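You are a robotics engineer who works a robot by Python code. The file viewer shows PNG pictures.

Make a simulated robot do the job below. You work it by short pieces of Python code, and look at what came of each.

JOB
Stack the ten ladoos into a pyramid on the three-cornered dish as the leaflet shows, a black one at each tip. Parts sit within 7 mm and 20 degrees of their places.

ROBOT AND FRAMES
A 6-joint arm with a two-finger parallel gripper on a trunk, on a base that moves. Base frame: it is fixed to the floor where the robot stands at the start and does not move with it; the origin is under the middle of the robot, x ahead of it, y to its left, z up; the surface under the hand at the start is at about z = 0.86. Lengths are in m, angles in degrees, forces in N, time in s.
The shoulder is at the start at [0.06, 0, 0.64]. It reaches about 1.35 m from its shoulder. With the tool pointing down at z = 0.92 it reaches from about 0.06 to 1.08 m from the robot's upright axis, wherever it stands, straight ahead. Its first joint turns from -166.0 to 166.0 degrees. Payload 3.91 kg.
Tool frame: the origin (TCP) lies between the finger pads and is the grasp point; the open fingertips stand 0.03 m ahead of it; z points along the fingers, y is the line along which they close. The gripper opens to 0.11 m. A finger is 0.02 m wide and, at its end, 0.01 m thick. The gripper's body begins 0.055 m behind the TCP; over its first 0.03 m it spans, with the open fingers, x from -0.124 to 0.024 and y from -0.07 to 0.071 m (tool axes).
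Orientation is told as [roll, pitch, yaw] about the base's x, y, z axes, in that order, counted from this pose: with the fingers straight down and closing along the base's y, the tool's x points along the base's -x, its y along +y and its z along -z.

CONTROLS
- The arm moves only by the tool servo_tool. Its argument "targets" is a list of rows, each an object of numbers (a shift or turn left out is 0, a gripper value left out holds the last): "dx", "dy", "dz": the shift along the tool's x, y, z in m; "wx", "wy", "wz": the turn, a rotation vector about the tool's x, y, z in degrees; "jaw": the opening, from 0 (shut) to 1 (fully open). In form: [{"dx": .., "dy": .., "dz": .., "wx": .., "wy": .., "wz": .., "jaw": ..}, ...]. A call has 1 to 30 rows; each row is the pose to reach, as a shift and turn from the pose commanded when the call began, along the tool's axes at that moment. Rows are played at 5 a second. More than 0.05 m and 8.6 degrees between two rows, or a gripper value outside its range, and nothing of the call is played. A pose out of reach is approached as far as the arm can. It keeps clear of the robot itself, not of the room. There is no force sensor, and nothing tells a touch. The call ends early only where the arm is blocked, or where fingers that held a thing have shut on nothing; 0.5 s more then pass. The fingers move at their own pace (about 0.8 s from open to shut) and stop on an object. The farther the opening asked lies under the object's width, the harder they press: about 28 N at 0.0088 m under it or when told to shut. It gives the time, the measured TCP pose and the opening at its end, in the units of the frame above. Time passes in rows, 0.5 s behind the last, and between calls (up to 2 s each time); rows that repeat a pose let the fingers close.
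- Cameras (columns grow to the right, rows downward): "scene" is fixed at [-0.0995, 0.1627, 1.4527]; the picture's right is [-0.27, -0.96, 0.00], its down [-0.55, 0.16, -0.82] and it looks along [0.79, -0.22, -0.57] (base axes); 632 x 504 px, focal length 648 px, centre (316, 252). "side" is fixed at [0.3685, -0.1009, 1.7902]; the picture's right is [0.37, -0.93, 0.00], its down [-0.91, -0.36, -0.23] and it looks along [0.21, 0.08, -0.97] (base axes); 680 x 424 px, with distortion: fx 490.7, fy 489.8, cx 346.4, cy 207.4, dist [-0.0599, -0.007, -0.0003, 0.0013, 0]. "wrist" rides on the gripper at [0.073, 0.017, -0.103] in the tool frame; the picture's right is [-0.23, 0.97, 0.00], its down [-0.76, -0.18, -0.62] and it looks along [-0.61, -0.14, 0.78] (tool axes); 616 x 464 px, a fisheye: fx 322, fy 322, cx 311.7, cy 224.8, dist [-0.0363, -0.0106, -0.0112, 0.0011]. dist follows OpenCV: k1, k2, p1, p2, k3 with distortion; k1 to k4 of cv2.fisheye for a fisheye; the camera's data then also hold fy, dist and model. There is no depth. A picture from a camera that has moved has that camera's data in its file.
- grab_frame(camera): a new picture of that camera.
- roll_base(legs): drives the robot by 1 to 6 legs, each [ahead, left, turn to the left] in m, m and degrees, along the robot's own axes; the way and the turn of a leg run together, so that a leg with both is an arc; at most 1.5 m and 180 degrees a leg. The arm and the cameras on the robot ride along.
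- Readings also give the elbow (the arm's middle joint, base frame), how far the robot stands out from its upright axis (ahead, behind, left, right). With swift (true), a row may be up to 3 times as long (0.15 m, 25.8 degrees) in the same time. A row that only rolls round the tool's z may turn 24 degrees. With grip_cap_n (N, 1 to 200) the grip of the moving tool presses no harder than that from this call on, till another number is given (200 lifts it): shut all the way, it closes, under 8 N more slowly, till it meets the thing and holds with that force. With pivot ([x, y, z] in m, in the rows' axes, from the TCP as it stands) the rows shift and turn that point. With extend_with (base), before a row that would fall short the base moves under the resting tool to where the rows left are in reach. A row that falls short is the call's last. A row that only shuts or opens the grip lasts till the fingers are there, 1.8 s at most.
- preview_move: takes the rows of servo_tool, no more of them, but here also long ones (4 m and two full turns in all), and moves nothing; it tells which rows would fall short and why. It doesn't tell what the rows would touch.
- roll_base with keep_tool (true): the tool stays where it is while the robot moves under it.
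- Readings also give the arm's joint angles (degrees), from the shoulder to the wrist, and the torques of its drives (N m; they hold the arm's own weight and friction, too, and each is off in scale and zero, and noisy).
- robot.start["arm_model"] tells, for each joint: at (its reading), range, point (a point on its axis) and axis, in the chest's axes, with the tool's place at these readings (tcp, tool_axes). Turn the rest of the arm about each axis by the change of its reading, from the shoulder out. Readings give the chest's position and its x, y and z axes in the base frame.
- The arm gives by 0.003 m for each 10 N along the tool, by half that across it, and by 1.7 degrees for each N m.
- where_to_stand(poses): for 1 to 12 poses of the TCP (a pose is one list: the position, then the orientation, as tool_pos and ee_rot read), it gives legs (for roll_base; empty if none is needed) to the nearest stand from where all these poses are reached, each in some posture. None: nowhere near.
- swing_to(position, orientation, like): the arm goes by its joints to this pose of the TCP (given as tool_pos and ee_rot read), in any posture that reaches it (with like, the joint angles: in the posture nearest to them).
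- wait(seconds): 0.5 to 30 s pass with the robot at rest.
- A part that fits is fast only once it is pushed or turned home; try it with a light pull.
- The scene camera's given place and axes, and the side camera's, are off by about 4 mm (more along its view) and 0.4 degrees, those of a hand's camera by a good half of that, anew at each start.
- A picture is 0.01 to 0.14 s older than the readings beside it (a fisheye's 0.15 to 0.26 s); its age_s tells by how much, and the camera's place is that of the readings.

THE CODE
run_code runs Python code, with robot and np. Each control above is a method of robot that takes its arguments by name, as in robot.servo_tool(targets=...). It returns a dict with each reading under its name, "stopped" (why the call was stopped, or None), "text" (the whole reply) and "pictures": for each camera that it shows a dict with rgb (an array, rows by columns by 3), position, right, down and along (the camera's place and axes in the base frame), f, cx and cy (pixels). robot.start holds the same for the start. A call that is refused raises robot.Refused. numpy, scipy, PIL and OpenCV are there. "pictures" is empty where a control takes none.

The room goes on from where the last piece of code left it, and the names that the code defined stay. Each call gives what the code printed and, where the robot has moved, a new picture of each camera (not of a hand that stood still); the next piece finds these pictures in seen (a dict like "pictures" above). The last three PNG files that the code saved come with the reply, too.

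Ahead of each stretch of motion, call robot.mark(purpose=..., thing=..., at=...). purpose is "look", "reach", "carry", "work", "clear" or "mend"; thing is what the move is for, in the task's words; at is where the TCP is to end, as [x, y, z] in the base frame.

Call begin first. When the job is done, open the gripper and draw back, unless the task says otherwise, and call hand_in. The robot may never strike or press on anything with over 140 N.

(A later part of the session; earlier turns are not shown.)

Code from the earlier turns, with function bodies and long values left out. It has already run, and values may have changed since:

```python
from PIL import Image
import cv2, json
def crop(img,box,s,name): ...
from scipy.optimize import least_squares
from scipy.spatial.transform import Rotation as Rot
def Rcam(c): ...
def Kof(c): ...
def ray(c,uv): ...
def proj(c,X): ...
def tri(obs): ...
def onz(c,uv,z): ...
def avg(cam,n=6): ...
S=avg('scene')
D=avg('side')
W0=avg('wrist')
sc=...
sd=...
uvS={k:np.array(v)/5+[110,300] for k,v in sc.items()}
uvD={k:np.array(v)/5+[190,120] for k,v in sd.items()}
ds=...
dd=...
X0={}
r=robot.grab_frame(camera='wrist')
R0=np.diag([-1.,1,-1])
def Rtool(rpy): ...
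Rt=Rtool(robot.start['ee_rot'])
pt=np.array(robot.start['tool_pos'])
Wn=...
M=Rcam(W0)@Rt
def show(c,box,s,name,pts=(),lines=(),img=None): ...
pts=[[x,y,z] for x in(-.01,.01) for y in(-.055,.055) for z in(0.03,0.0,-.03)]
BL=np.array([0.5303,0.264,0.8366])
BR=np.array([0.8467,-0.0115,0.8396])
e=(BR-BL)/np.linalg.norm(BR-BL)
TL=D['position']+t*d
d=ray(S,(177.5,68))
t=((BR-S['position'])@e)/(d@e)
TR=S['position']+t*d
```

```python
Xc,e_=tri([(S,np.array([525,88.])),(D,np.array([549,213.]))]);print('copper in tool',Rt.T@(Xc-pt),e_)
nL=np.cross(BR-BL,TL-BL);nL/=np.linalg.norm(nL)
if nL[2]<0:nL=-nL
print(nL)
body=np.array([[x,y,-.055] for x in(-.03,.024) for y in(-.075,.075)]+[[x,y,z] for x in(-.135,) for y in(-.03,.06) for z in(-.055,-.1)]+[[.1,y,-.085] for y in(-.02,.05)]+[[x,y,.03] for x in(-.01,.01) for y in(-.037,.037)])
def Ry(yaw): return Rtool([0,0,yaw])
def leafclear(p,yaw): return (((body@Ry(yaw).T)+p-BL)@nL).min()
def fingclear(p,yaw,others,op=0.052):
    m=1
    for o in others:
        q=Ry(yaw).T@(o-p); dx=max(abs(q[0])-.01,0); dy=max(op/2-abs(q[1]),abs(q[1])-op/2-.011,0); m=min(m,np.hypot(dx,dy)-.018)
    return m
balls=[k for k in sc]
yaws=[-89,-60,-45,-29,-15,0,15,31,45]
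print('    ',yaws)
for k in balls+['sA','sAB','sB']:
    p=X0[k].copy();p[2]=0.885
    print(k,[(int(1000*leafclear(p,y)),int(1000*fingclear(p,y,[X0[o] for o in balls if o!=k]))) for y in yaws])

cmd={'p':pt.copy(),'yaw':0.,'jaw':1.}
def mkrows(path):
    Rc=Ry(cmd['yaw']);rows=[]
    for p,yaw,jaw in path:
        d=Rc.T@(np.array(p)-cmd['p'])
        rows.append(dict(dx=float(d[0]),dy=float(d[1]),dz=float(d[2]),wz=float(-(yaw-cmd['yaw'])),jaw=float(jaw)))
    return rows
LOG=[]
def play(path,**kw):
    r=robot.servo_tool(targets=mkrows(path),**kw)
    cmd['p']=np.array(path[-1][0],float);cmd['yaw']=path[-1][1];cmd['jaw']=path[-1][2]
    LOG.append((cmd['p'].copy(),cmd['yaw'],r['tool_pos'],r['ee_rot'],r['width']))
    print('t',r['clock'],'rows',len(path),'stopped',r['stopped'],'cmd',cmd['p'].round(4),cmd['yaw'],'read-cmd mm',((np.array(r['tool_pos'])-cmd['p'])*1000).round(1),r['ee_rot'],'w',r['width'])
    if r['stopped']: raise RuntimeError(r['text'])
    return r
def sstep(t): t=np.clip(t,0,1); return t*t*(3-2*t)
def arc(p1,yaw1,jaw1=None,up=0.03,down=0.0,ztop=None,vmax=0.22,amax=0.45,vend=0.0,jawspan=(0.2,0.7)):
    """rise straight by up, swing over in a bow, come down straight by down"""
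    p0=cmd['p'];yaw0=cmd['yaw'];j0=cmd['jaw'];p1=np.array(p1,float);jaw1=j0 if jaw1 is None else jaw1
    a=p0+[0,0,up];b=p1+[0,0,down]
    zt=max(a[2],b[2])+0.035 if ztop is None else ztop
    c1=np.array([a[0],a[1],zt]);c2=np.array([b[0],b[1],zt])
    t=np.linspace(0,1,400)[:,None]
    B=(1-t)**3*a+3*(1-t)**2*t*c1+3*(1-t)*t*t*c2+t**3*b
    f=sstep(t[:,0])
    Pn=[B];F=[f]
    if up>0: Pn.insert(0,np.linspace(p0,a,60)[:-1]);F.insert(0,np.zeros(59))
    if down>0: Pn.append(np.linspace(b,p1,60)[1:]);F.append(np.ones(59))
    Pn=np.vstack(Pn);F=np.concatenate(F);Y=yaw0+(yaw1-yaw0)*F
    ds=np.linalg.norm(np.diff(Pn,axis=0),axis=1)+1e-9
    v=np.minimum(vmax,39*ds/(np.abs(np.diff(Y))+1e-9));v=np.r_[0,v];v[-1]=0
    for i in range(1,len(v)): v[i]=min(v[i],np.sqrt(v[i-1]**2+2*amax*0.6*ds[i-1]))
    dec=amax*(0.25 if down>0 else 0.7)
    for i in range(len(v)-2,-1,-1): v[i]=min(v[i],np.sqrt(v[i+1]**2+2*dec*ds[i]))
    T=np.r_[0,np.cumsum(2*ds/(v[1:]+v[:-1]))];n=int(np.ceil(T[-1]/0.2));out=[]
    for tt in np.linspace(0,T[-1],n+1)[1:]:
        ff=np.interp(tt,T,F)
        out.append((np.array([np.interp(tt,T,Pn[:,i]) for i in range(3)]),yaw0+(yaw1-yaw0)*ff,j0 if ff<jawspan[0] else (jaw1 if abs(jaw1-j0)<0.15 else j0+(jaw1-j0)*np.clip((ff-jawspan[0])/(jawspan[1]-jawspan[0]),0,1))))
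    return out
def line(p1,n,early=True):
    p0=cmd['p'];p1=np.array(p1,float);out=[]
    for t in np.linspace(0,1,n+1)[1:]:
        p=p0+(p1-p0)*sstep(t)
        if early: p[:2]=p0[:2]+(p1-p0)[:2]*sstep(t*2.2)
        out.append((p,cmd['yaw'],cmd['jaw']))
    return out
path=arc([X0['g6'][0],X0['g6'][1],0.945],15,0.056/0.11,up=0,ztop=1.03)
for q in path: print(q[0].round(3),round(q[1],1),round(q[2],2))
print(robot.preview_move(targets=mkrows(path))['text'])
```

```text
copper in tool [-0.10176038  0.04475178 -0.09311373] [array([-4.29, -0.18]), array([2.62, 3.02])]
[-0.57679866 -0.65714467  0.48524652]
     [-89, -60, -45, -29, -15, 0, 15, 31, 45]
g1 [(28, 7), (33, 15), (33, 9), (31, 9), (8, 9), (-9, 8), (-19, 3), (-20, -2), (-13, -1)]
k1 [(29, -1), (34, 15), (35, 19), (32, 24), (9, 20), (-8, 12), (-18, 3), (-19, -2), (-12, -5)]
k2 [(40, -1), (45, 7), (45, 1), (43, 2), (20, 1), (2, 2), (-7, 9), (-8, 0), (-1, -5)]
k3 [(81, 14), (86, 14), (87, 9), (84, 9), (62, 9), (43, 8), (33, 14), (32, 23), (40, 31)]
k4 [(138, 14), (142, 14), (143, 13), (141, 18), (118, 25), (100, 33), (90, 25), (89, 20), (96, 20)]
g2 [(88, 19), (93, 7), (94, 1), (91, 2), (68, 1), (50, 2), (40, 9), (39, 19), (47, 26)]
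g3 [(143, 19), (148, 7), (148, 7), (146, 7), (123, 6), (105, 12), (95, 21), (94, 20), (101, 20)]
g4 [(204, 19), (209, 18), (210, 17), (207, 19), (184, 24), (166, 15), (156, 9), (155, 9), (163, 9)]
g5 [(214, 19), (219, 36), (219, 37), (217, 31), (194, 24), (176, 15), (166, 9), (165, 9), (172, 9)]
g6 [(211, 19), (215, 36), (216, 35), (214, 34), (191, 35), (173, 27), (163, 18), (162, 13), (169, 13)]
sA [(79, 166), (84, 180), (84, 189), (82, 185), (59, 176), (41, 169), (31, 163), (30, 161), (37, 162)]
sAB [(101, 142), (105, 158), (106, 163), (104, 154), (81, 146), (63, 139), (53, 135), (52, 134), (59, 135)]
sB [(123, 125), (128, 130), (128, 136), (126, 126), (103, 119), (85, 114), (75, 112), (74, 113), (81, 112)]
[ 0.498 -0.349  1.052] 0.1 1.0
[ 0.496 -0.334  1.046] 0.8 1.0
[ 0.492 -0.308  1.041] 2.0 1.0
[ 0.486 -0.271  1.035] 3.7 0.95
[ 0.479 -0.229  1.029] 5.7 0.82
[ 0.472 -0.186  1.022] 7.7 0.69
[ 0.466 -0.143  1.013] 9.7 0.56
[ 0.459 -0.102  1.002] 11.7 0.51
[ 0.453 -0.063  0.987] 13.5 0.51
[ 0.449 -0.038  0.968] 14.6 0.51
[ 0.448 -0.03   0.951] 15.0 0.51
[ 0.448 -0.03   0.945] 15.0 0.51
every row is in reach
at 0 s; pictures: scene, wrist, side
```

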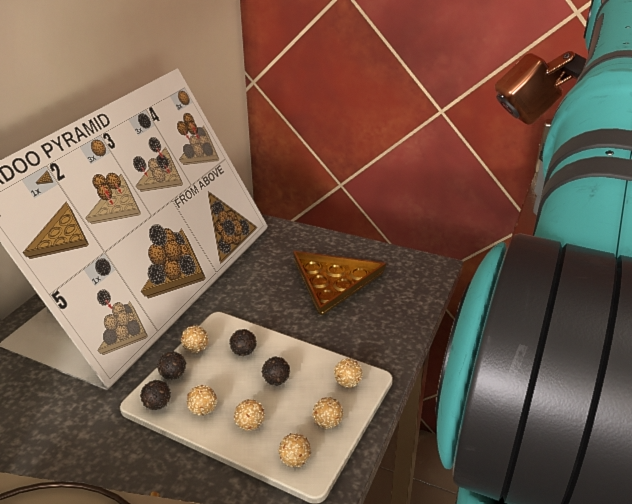

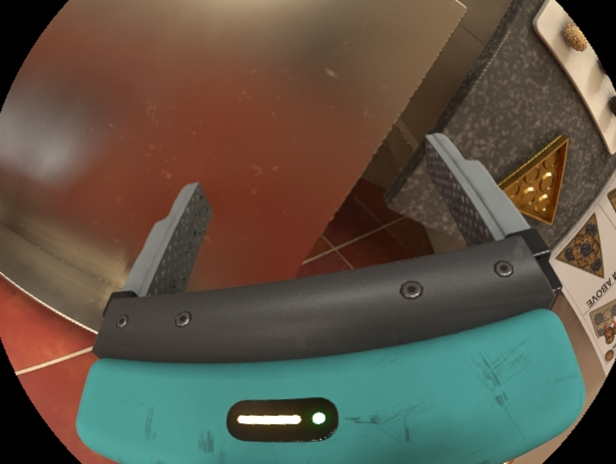

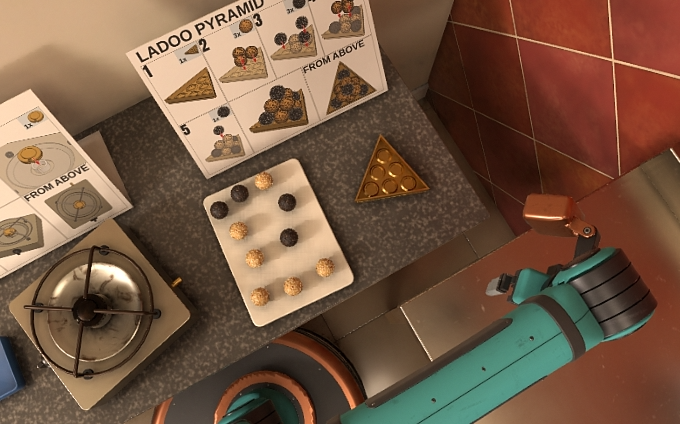

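```python
body=np.array([[x,y,-.055] for x in(-.03,.024) for y in(-.072,.072)]+[[x,y,z] for x in(-.135,-.07) for y in(-.01,.085) for z in(-.06,-.1)]+[[.1,y,-.085] for y in(-.02,.05)]+[[x,y,.03] for x in(-.01,.01) for y in(-.037,.037)])
robot.mark(purpose='reach',thing='golden ladoo',at=[float(X0['g6'][0]),float(X0['g6'][1]),0.888])
r=play(path)
print(r['text'])
W1=avg('wrist',4);S1=avg('scene',3);D1=avg('side',3)
print(W1['position'],Rtool(r['ee_rot']).T@(W1['position']-r['tool_pos']),Rcam(W1)@Rtool(r['ee_rot']))
show(W1,(0,0,616,464),2,'a.png',list(X0.values()))
```

```text
t 3.6 rows 12 stopped None cmd [ 0.4479 -0.0296  0.945 ] 15.0 read-cmd mm [ 1.6  1.6 -0.2] [0.0, 0.1, 14.8] w 0.0558
clock: 3.6
tool_pos: [0.4495, -0.028, 0.9448]
ee_rot: [0.0, 0.1, 14.8]
width: 0.0558
joint angles: [4.1, -19.7, 0.0, 121.1, 0.0, 78.7, -18.8]
joint torques: [-2.63, -4.79, 0.7, -20.32, 0.23, -0.05, 0.25]
elbow: [-0.0979, 0.0124, 1.217]
joints allow a turn about the tool's z of: [190.0, -150.0]
robot x, y, heading: [-0.0031, 0.0007, -0.1]
stands out: [0.572, 0.305, 0.305, 0.305]
chest position: [0.0614, 0.0016, 0.6388]
chest axes: [[1.0, 0.0, -0.0013], [0.0, 1.0, 0.0], [0.0013, 0.0, 1.0]]
[ 0.3734 -0.0303  1.0478] [ 0.07434244  0.01721573 -0.1028704 ] [[-0.22613816  0.97409465  0.00106571]
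 [-0.76103379 -0.17599252 -0.62438306]
 [-0.60802064 -0.14200788  0.78111757]]
at 4 s; pictures: scene, wrist, side, a.png
```

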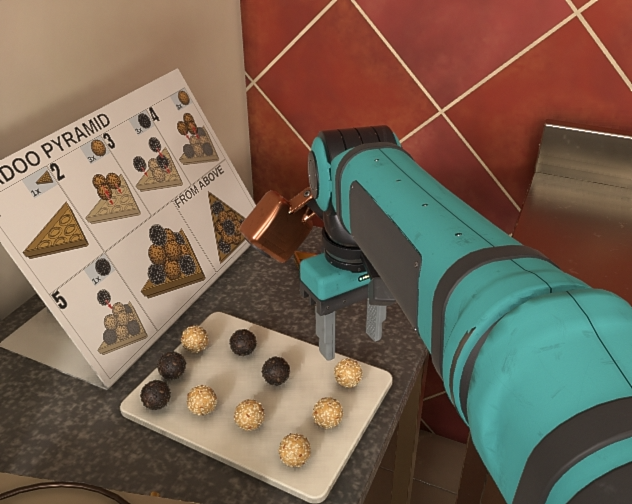

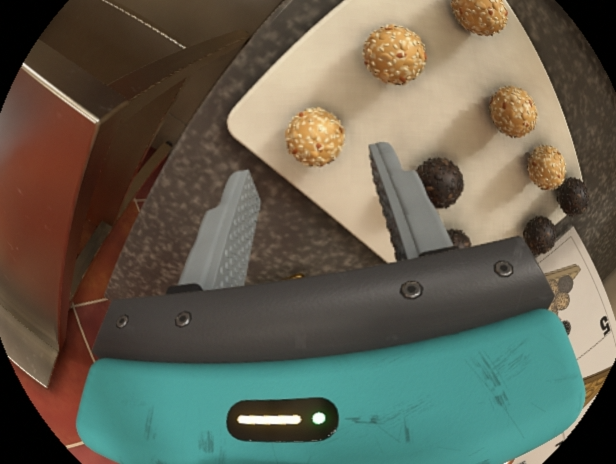

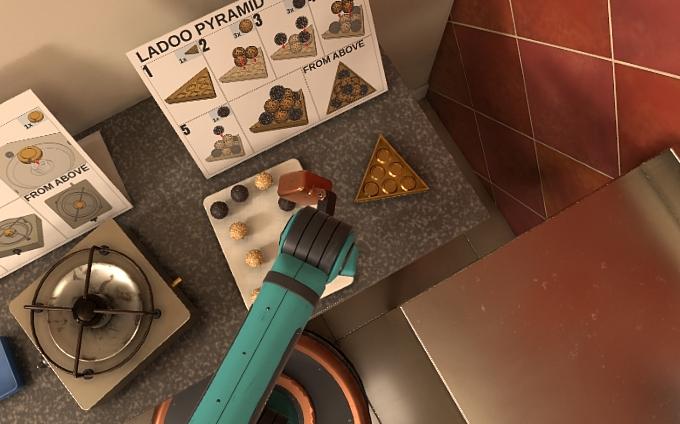

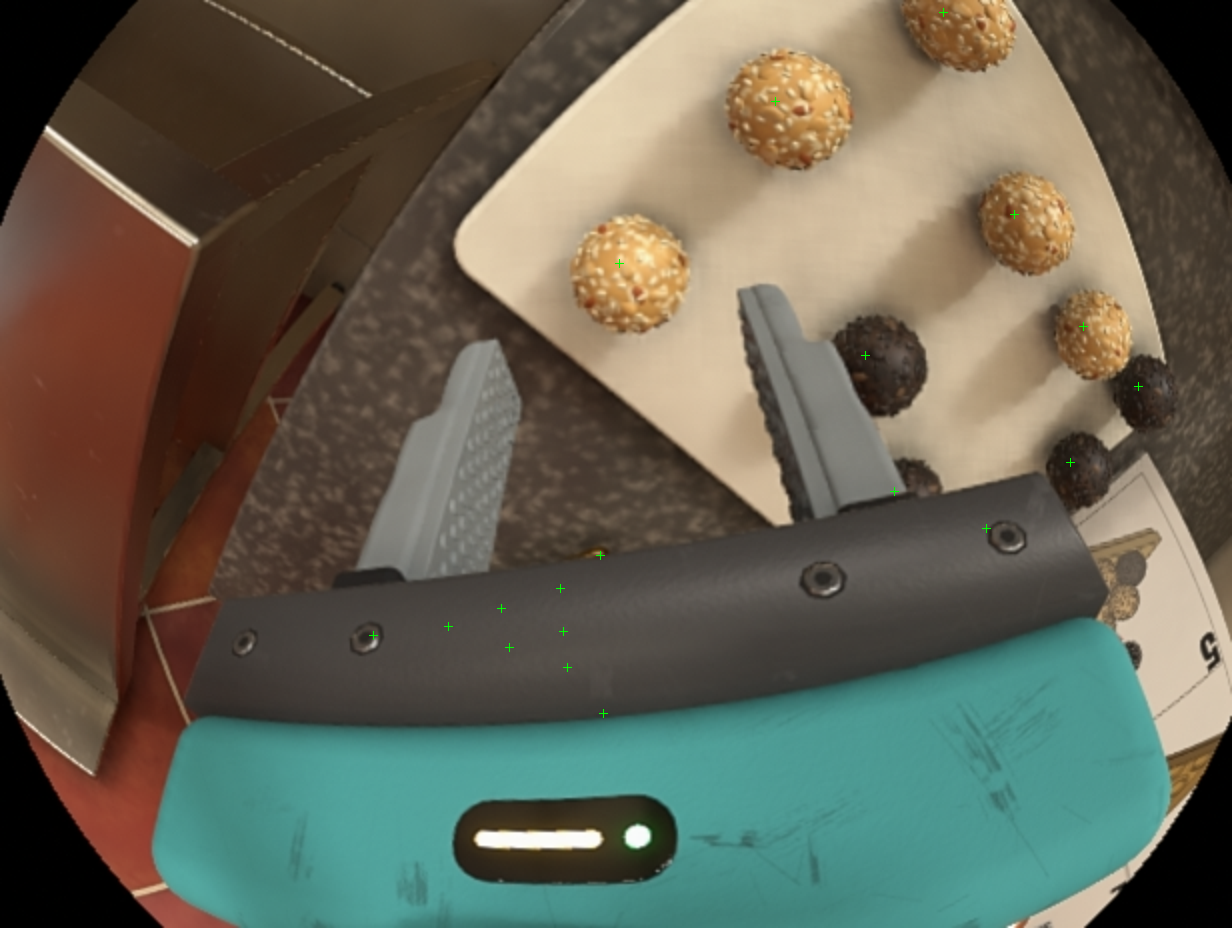

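```python
from scipy.ndimage import map_coordinates, gaussian_filter, gaussian_filter1d
RB=0.0178
def patch(c,X,half=0.032,N=160):
    d=np.array(X)-c['position'];L=np.linalg.norm(d);d/=L
    u=c['right']-d*(c['right']@d);u/=np.linalg.norm(u);v=np.cross(d,u)
    g=(np.arange(N)+.5-N/2)/(N/2)*half/L
    dirs=d+g[None,:,None]*u+g[:,None,None]*v
    uv=proj(c,c['position']+dirs.reshape(-1,3)).reshape(N,N,2)-0.5
    img=cv2.remap(c['rgb'],uv[...,0].astype(np.float32),uv[...,1].astype(np.float32),cv2.INTER_CUBIC)
    k=half/L/(N/2)
    return img,(lambda x,y:d+(x+.5-N/2)*k*u+(y+.5-N/2)*k*v),k
def fitball(c,X,black,mode=None,win=(0.007,0.002)):
    X=np.array(X,float);L=np.linalg.norm(X-c['position'])
    for it,w in enumerate(win):
        img,todir,k=patch(c,X);f=img.astype(float)+2
        if mode=='grad': F=None
        elif black: F=-np.sqrt(f.mean(2))*0-f.mean(2)/255
        else: F=(f[...,0]-f[...,2])/f[...,0]
        r0=RB/L/k;wp=w/L/k
        th=np.linspace(0,2*np.pi,120,endpoint=False);rs=np.arange(r0-wp,r0+wp,.25)
        xs=79.5+np.cos(th)[:,None]*rs;ys=79.5+np.sin(th)[:,None]*rs
        if F is None: G=np.sqrt(sum(gaussian_filter1d(map_coordinates(gaussian_filter(f[...,i],1),[ys,xs],order=1),3,axis=1,order=1,mode='nearest')**2 for i in range(3)))
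        else: G=-gaussian_filter1d(map_coordinates(gaussian_filter(F,1),[ys,xs],order=1),3,axis=1,order=1,mode='nearest')
        j=G.argmax(1);px=xs[np.arange(120),j];py=ys[np.arange(120),j]
        best=None
        for cx in np.arange(-wp,wp+.1,1):
            for cy in np.arange(-wp,wp+.1,1):
                rr=np.hypot(px-79.5-cx,py-79.5-cy)
                for r_ in (r0-1.5,r0,r0+1.5):
                    s_=np.exp(-((rr-r_)/1.5)**2).sum()
                    if best is None or s_>best[0]:best=(s_,79.5+cx,79.5+cy,r_)
        s=least_squares(lambda q:np.hypot(px-q[0],py-q[1])-q[2],best[1:],loss='cauchy',f_scale=1.0)
        d=todir(*s.x[:2]);d/=np.linalg.norm(d);X=c['position']+d*L
    vis=cv2.resize(img,None,fx=2,fy=2,interpolation=cv2.INTER_CUBIC)
    cv2.circle(vis,(int((s.x[0]*2+.5)*16),int((s.x[1]*2+.5)*16)),int(s.x[2]*32),(0,255,0),1,cv2.LINE_AA,4)
    return dict(uv=proj(c,X),ang=np.arctan(s.x[2]*k),inl=(np.abs(s.fun)<1.5).mean(),vis=vis)
def sheet(fs,name='a.png',w=5):
    ims=[]
    for k,f in fs.items():
        v=f['vis'].copy();cv2.putText(v,f"{k} {f['inl']:.2f}",(4,18),0,.6,(0,255,255),1,cv2.LINE_AA);ims.append(v)
    w=min(w,len(ims))
    while len(ims)%w: ims.append(np.zeros_like(ims[0]))
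    Image.fromarray(np.vstack([np.hstack(ims[i:i+w]) for i in range(0,len(ims),w)])).save(name)
fS={k:fitball(S,onz(S,uvS[k],.863),k[0]=='k',win=(.003,.003)) for k in balls}
fD={k:fitball(D,onz(D,uvD[k],.863),k[0]=='k',win=(.003,.003)) for k in balls}
f1={k:fitball(W1,X0[k]+[.003,.005,0],k[0]=='k') for k in ['g6','g5','g4','g3','g2','k4','k1','k2']}
f0=fitball(W0,onz(W0,(575.5,37.5),.863),False)
sheet(fS,'a.png');sheet(fD,'b.png');sheet({**f1,'w0':f0},'c.png')
for n,c,fs in(('S',S,fS),('D',D,fD),('W',W1,f1)):
    print(n,{k:round(1000*np.sin(f['ang'])*np.linalg.norm(onz(c,f['uv'],.863)-c['position']),2) for k,f in fs.items()})
```

```text
S {'g1': np.float64(17.89), 'k1': np.float64(17.48), 'k2': np.float64(17.56), 'k3': np.float64(17.51), 'k4': np.float64(17.56), 'g2': np.float64(16.94), 'g3': np.float64(17.18), 'g4': np.float64(17.37), 'g5': np.float64(17.44), 'g6': np.float64(17.18)}
D {'g1': np.float64(17.47), 'k1': np.float64(17.35), 'k2': np.float64(17.54), 'k3': np.float64(17.45), 'k4': np.float64(17.45), 'g2': np.float64(17.35), 'g3': np.float64(17.47), 'g4': np.float64(16.9), 'g5': np.float64(17.3), 'g6': np.float64(17.47)}
W {'g6': np.float64(17.77), 'g5': np.float64(17.95), 'g4': np.float64(16.46), 'g3': np.float64(18.11), 'g2': np.float64(17.92), 'k4': np.float64(17.95), 'k1': np.float64(18.09), 'k2': np.float64(18.05)}
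at 4 s; pictures: a.png, b.png, c.png
```

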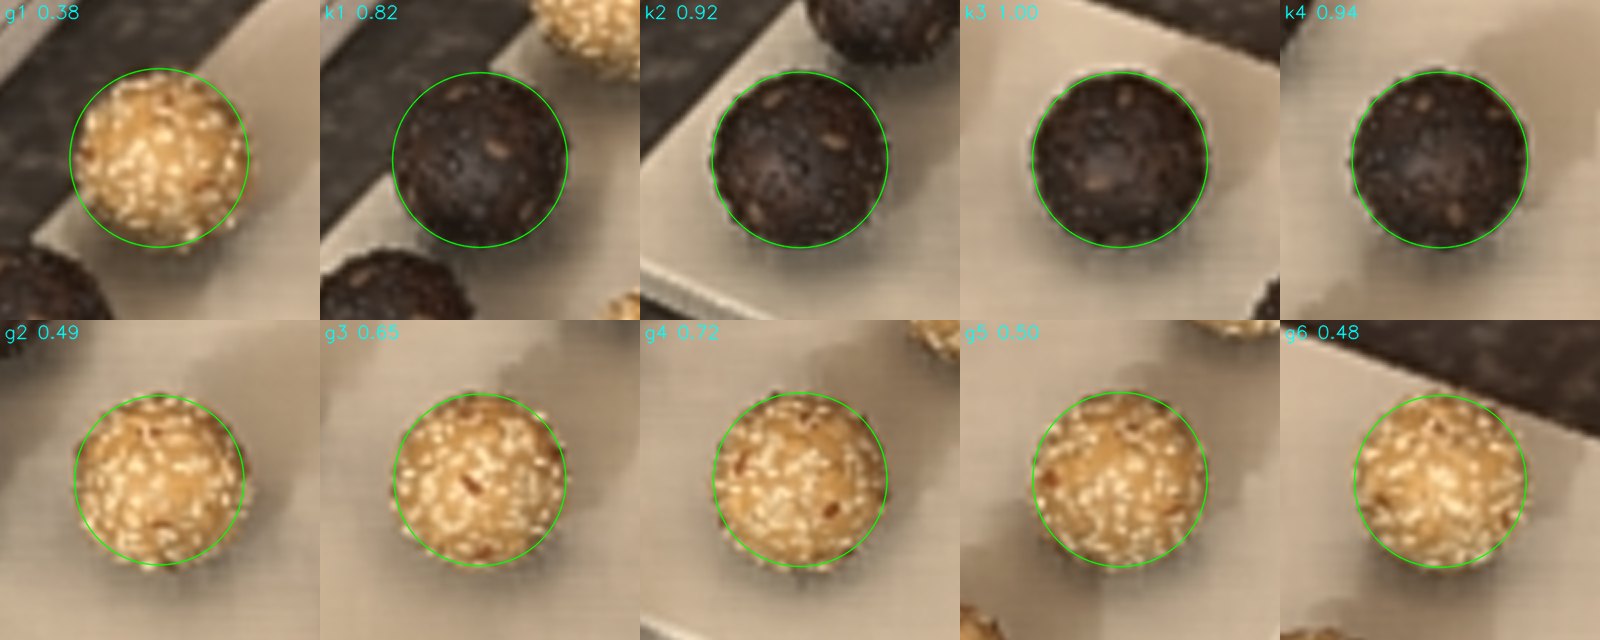

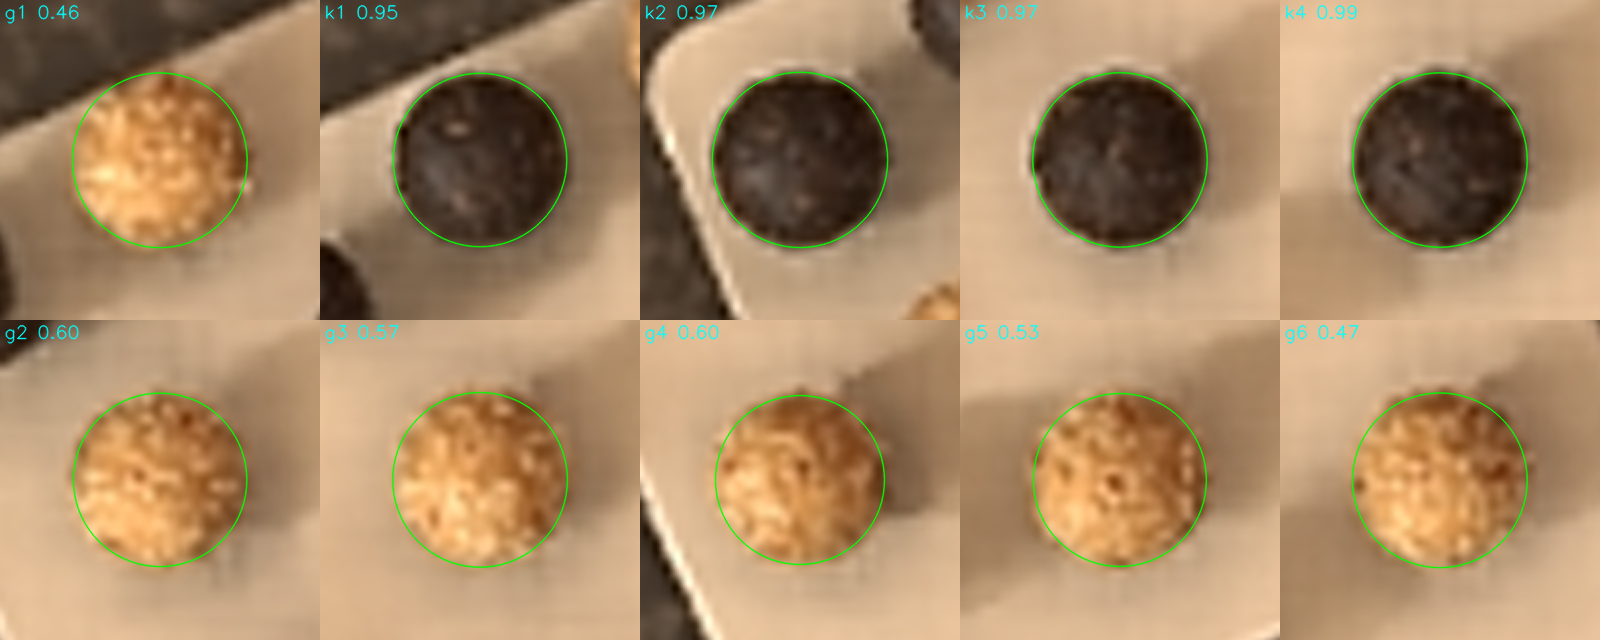

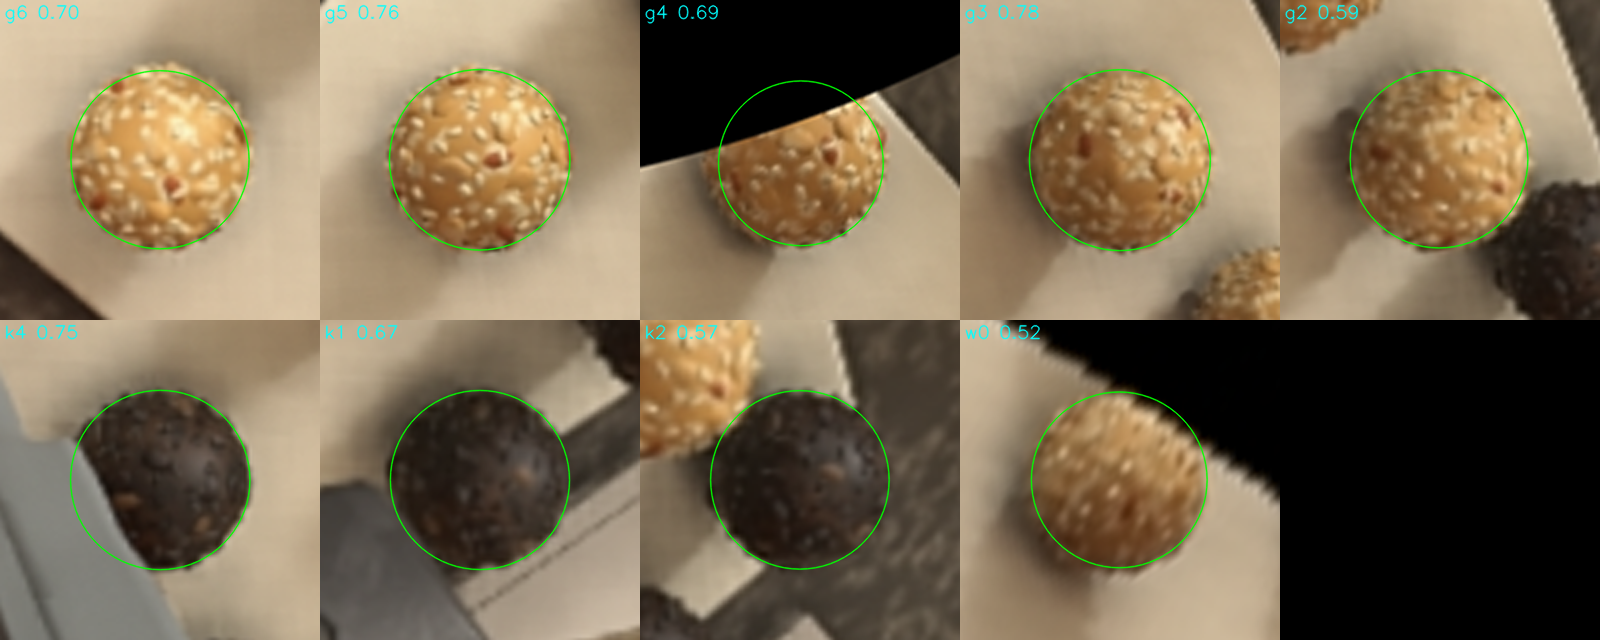

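```python
pts=[[x,y,z] for x in(-.01,.01) for y in(-.028,.028) for z in(0.03,0.0,-.03)]
show(Wn,(210,125,410,265),7,'a.png',pts,img=W1['rgb'])
ptsW=[cmd['p']+Ry(15)@np.array(p) for p in pts]
show(S1,(300,280,400,380),11,'b.png',ptsW)
show(W0,(490,125,590,235),10,'c.png',[])
```

```text
at 4 s; pictures: a.png, b.png, c.png
```

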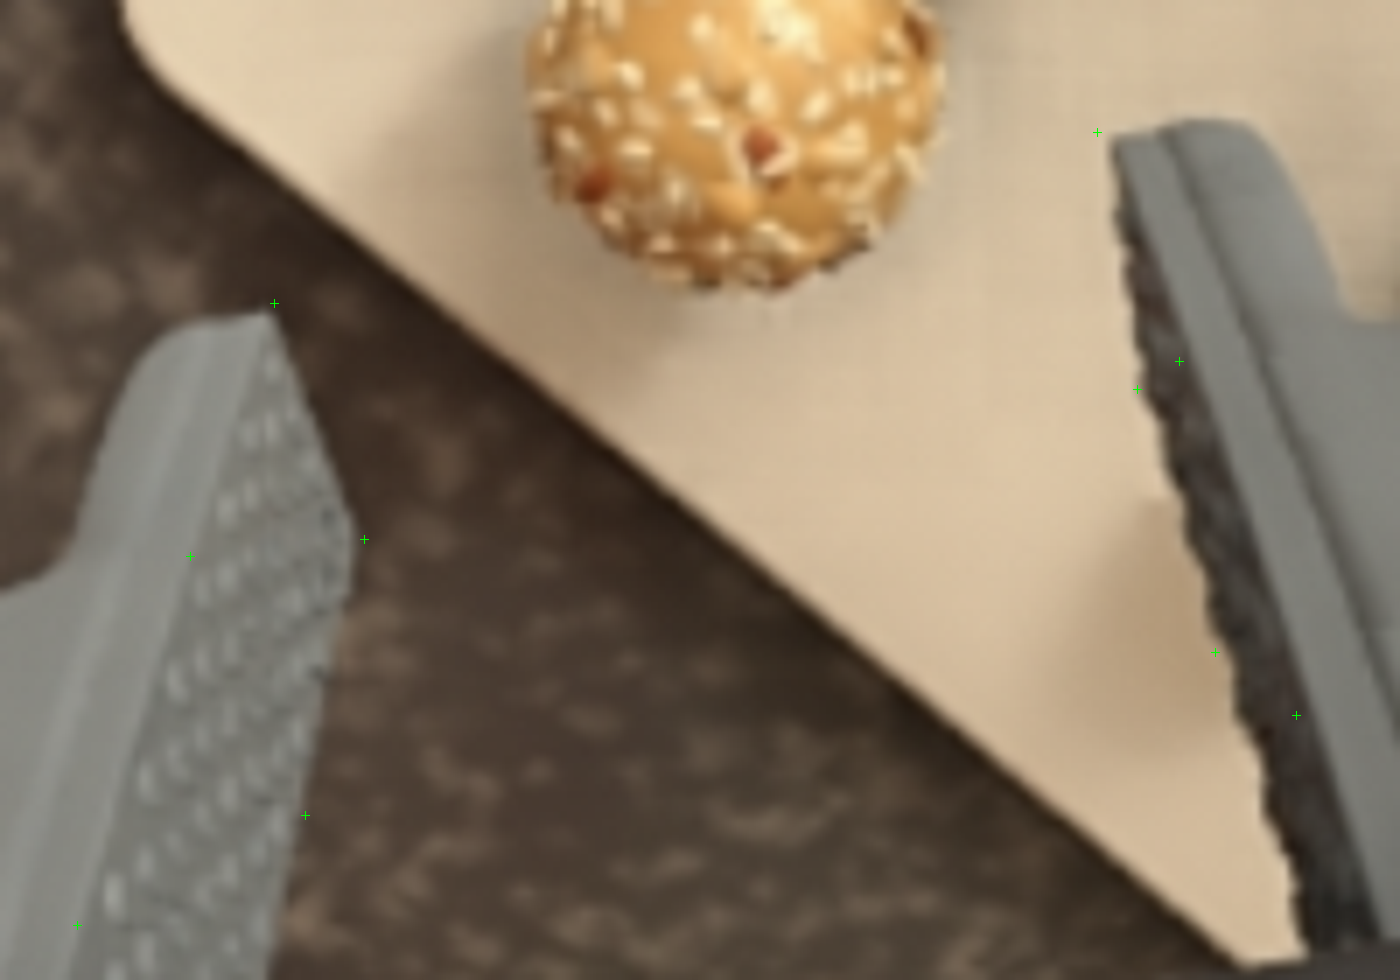

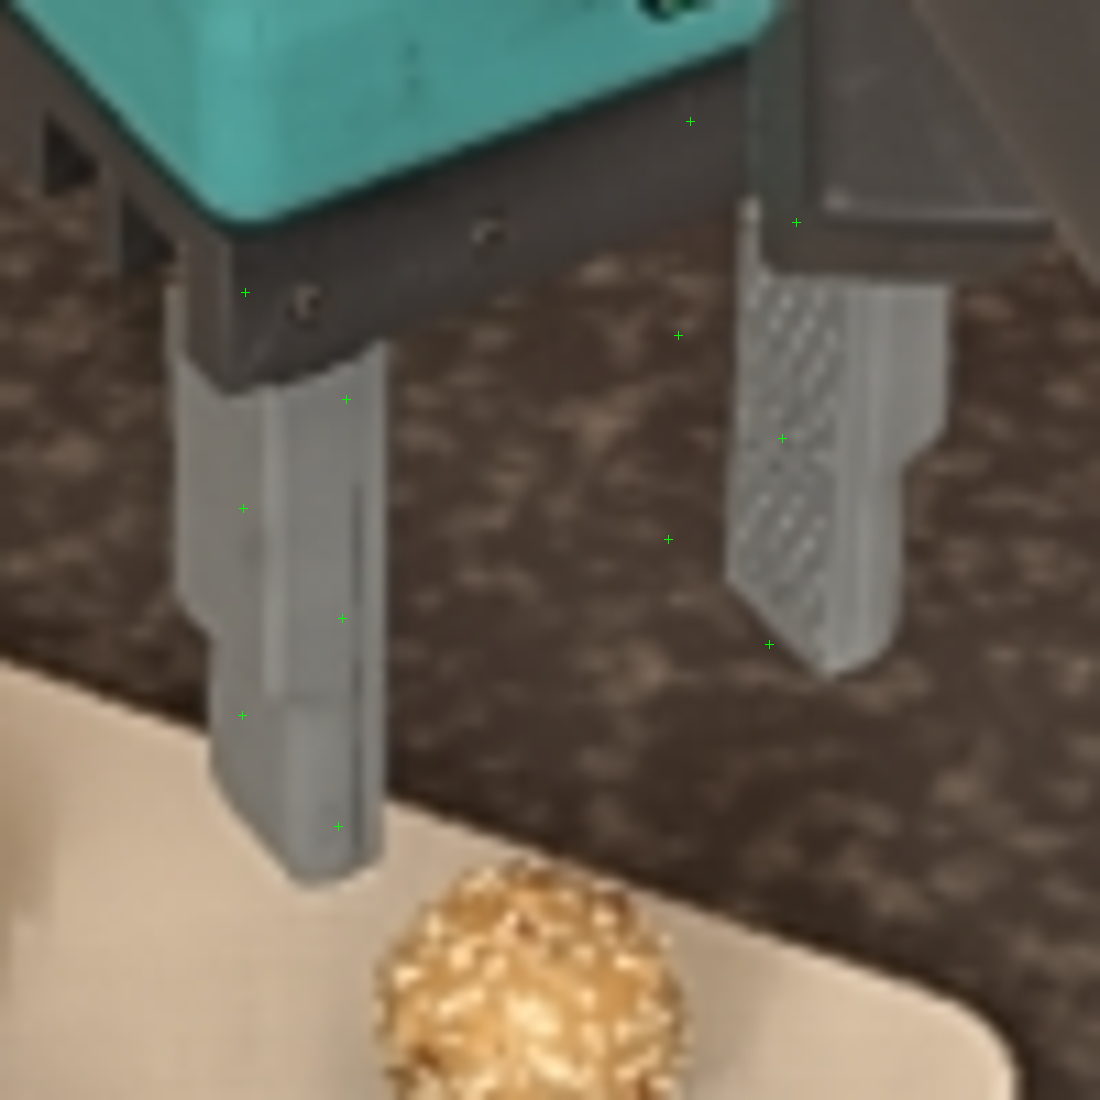

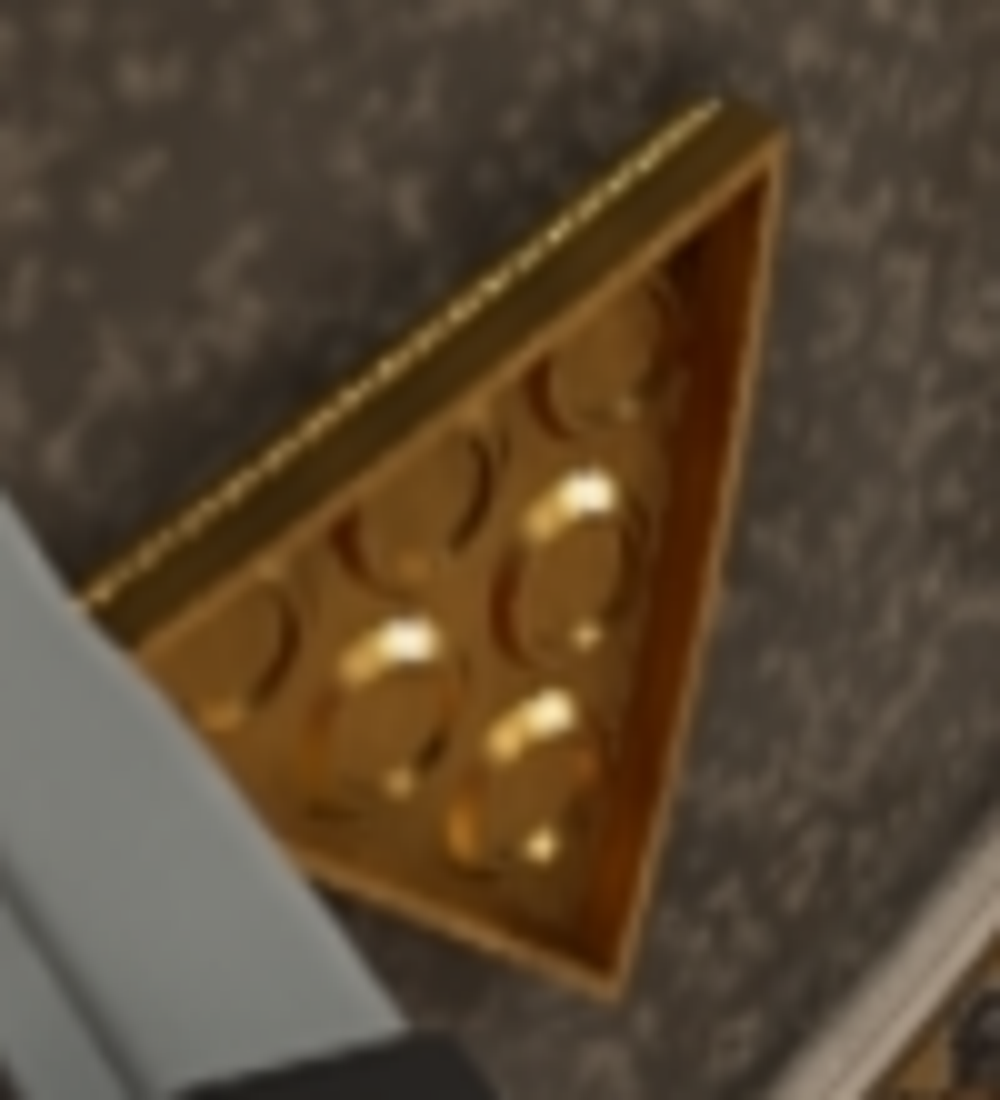

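```python
Mn=(M+Rcam(W1)@Ry(15))/2;Wn['right'],Wn['down'],Wn['along']=Mn
def adj(c,q):
    o=dict(c);R=Rcam(c)@Rot.from_rotvec(np.radians(q[3:6])).as_matrix().T
    o['position']=c['position']+q[:3]/1000;o['right'],o['down'],o['along']=R;return o
def attach(w,p,R,rgb=None):
    o=dict(w);o['position']=p+R@w['position'];o['right'],o['down'],o['along']=Rcam(w)@R.T;o['rgb']=rgb;return o
views={'W0':dict(p=pt.copy(),yaw=0.,rgb=W0['rgb']),'W1':dict(p=cmd['p'].copy(),yaw=15.,rgb=W1['rgb'])}
OBS=[] # view,name,uv,sigma,ang
for k in balls:
    OBS+=[('S',k,(uvS[k]+fS[k]['uv'])/2 if k[0]=='g' else fS[k]['uv'],.3,None),('D',k,(uvD[k]+fD[k]['uv'])/2 if k[0]=='g' else fD[k]['uv'],.25,None)]
for k in ds: OBS+=[('S',k,uvS[k],.6,None),('D',k,uvD[k],.4,None)]
for k in ['g6','g5','g3','g2','k4','k1','k2']: OBS.append(('W1',k,f1[k]['uv'],.5,f1[k]['ang']))
OBS+=[('W0','g6',f0['uv'],.6,None)]+[('W0',k,np.array(v)/10+[490,125],s,None) for k,v,s in[('B',(790,128),.6),('A',(618,1005),.6),('sAB',(568,570),1),('sAC',(381,719),1),('sA',(524,785),1)]]
FING=[(1,-1,.1098,np.array([762,154])/7+[90,160]),(-1,-1,.1098,np.array([866,366])/7+[90,160]),(1,1,.1098,np.array([176,143])/7+[400,115]),(-1,1,.1098,np.array([190,396])/7+[400,115]),
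      (1,-1,.0559,np.array([269,311])/7+[210,125]),(-1,-1,.0559,np.array([358,538])/7+[210,125]),(1,1,.0559,np.array([1110,137])/7+[210,125])]
FS=[('W1',1,1,.0559,np.array([384,859])/11+[300,280]),('W1',1,-1,.0559,np.array([826,681])/11+[300,280]),('W1',-1,-1,.0559,np.array([725,579])/11+[300,280])]
def dishpts(q):
    cx,cy,th,Rc,zr,sp,zs=q;o={}
    for k,a in(('A',0),('B',120),('C',240)):
        u=np.array([np.cos(np.radians(th+a)),np.sin(np.radians(th+a))])
        o[k]=np.r_[[cx,cy]+Rc*u,zr]/1000;o['s'+k]=np.r_[[cx,cy]+2*sp/3**.5*u,zs]/1000
    for a,b in('AB','BC','AC'):o['s'+a+b]=(o['s'+a]+o['s'+b])/2
    return o
PAR={'S':np.zeros(6),'D':np.zeros(6),'H':np.zeros(6),'zb':np.array([863.,17.8]),'dish':np.array([668,-77,31,87.3,852,37.8,841.]),'fing':np.array([10,.3,30.])}
for k in balls:PAR[k]=X0[k][:2]*1000
def model(par):
    pts=dishpts(par['dish'])
    for k in balls:pts[k]=np.r_[par[k],par['zb'][0]]/1000
    for k in par:
        if k.startswith('P_'):pts[k]=par[k]/1000
    H=adj(Wn,par['H']);cams={'S':adj(S,par['S']),'D':adj(D,par['D']),'H':H};T={}
    for n,v in views.items():
        q=par[n];T[n]=(v['p']+q[:3]/1000,Rot.from_rotvec(np.radians(q[3:])).as_matrix()@Ry(v['yaw']));cams[n]=attach(H,*T[n],v['rgb'])
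    return pts,cams,T
def BA(verbose=True):
    global PTS,CAM,TT
    for n in views:PAR.setdefault(n,np.zeros(6))
    keys=list(PAR);idx=np.cumsum([0]+[len(PAR[k]) for k in keys])
    un=lambda x:{k:x[idx[i]:idx[i+1]] for i,k in enumerate(keys)}
    byv={}
    for o in OBS:byv.setdefault(o[0],[]).append(o)
    def res(x):
        par=un(x);pts,cams,T=model(par);R=[]
        for v,os_ in byv.items():
            Xs=np.array([pts[o[1]] for o in os_]);R.append(((proj(cams[v],Xs).reshape(-1,2)-[o[2] for o in os_])/np.array([[o[3]] for o in os_])).ravel())
            R.append([(1000*np.sin(o[4])*np.linalg.norm(pts[o[1]]-cams[v]['position'])-par['zb'][1])/.25 for o in os_ if o[4]])
        fw,fo,fz=par['fing']/1000
        for sx,sy,w,uv in FING:R.append((proj(cams['H'],[sx*fw,sy*(w/2+fo),fz])-uv)/.5)
        for n,sx,sy,w,uv in FS:R.append((proj(cams['S'],T[n][0]+T[n][1]@[sx*fw,sy*(w/2+fo),fz])-uv)/.4)
        R+=[par['S']/[4,4,4,.4,.4,.4],par['D']/[4,4,6,.4,.4,.4],par['H']/[2,2,2.5,.25,.25,.25],(par['fing']-[10,.3,30])/[.3,.4,.4]]
        for n in views:R.append(par[n]/[.7,.7,.7,.15,.15,.15])
        return np.concatenate(R)
    s=least_squares(res,np.concatenate([PAR[k] for k in keys]),loss='soft_l1',f_scale=2,x_scale='jac')
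    PAR.update(un(s.x));sdv=un(np.sqrt(np.diag(np.linalg.pinv(s.jac.T@s.jac))));PTS,CAM,TT=model(PAR)
    print('rms',np.sqrt(np.mean(s.fun**2)).round(2))
    for k in keys:
        if verbose or k in('H','zb','dish') or k.startswith('P_') or k==list(views)[-1]: print(k,PAR[k].round(2),'+-',sdv[k].round(2))
    for o in OBS:
        e=proj(CAM[o[0]],PTS[o[1]])-o[2]
        if np.abs(e).max()>2.5*o[3]:print('  big',o[0],o[1],e.round(2))
np.set_printoptions(suppress=True,linewidth=160)
BA()
```

```text
rms 0.41
S [ 2.62 -0.06 -1.39  0.07 -0.26  0.38] +- [2.38 2.48 2.63 0.15 0.15 0.17]
D [-0.75 -1.09  3.18 -0.05 -0.04  0.15] +- [3.27 3.27 3.15 0.2  0.2  0.17]
H [-0.17  0.13  1.34  0.1  -0.08 -0.07] +- [0.51 0.49 0.75 0.15 0.18 0.11]
zb [867.6   17.42] +- [1.18 0.12]
dish [669.51 -73.83  31.16  87.33 856.42  37.92 844.63] +- [1.53 0.96 0.26 0.5  1.59 0.33 1.6 ]
fing [ 9.71  0.42 29.97] +- [0.11 0.19 0.4 ]
g1 [562.91 149.62] +- [1.28 1.17]
k1 [521.24 182.97] +- [1.21 1.21]
k2 [476.23 206.07] +- [1.15 1.26]
k3 [539.13  88.83] +- [1.16 0.99]
k4 [476.5   58.39] +- [0.97 0.85]
g2 [453.14 153.83] +- [1.04 1.08]
g3 [415.72 103.28] +- [0.93 0.94]
g4 [353.41  64.49] +- [0.91 0.89]
g5 [394.3   14.72] +- [0.82 0.76]
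g6 [449.19 -27.59] +- [0.87 0.72]
W0 [-0.09 -0.11 -0.01 -0.03 -0.06  0.07] +- [0.65 0.67 0.66 0.13 0.14 0.13]
W1 [ 0.03  0.15  0.01  0.03  0.05 -0.11] +- [0.64 0.66 0.65 0.13 0.14 0.14]
at 4 s; pictures: none, as the robot has not moved
```

```python
g=PTS['g6']+[0,0,0.024]
robot.mark(purpose='reach',thing='golden ladoo',at=g.tolist())
path=line(g,5)
path+=[(g,cmd['yaw'],0.)]
r=play(path,grip_cap_n=8)
def newview(n,N=3):
    w=avg('wrist',N);views[n]=dict(p=cmd['p'].copy(),yaw=cmd['yaw'],rgb=w['rgb'])
    c=attach(CAM['H'],cmd['p'],Ry(cmd['yaw']),w['rgb'])
    print('cam-derived tcp - cmd',((w['position']-Ry(cmd['yaw'])@Wn['position']-cmd['p'])*1000).round(1))
    return c
c=newview('W2')
fs={k:fitball(c,PTS[k],k[0]=='k',win=(.004,.002)) for k in ['g6','g5','g4','g3','g2','k4','k2']}
sheet(fs,'b.png',4)
for k,f in fs.items():print(k,(f['uv']-proj(c,PTS[k])).round(2),1000*np.sin(f['ang'])*np.linalg.norm(PTS[k]-c['position']))
show(c,(0,0,616,464),2,'a.png',[PTS[k] for k in balls])
```

```text
t 6.9 rows 6 stopped None cmd [ 0.4492 -0.0276  0.8916] 15.0 read-cmd mm [-1.1  1.5  1.3] [-0.1, 0.1, 14.8] w 0.0336
cam-derived tcp - cmd [-1.5  1.1  0.6]
g6 [0.12 4.27] 17.000818429400592
g5 [-0.1   5.23] 17.275535123998715
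g4 [0.88 6.91] 16.33624597739456
g3 [-1.67  2.7 ] 17.378418700498475
g2 [0.24 2.83] 17.63490203846597
k4 [-0.82  2.32] 17.534093668036103
k2 [-1.02  1.13] 17.321978092449864
at 7 s; pictures: scene, wrist, side, b.png, a.png
```

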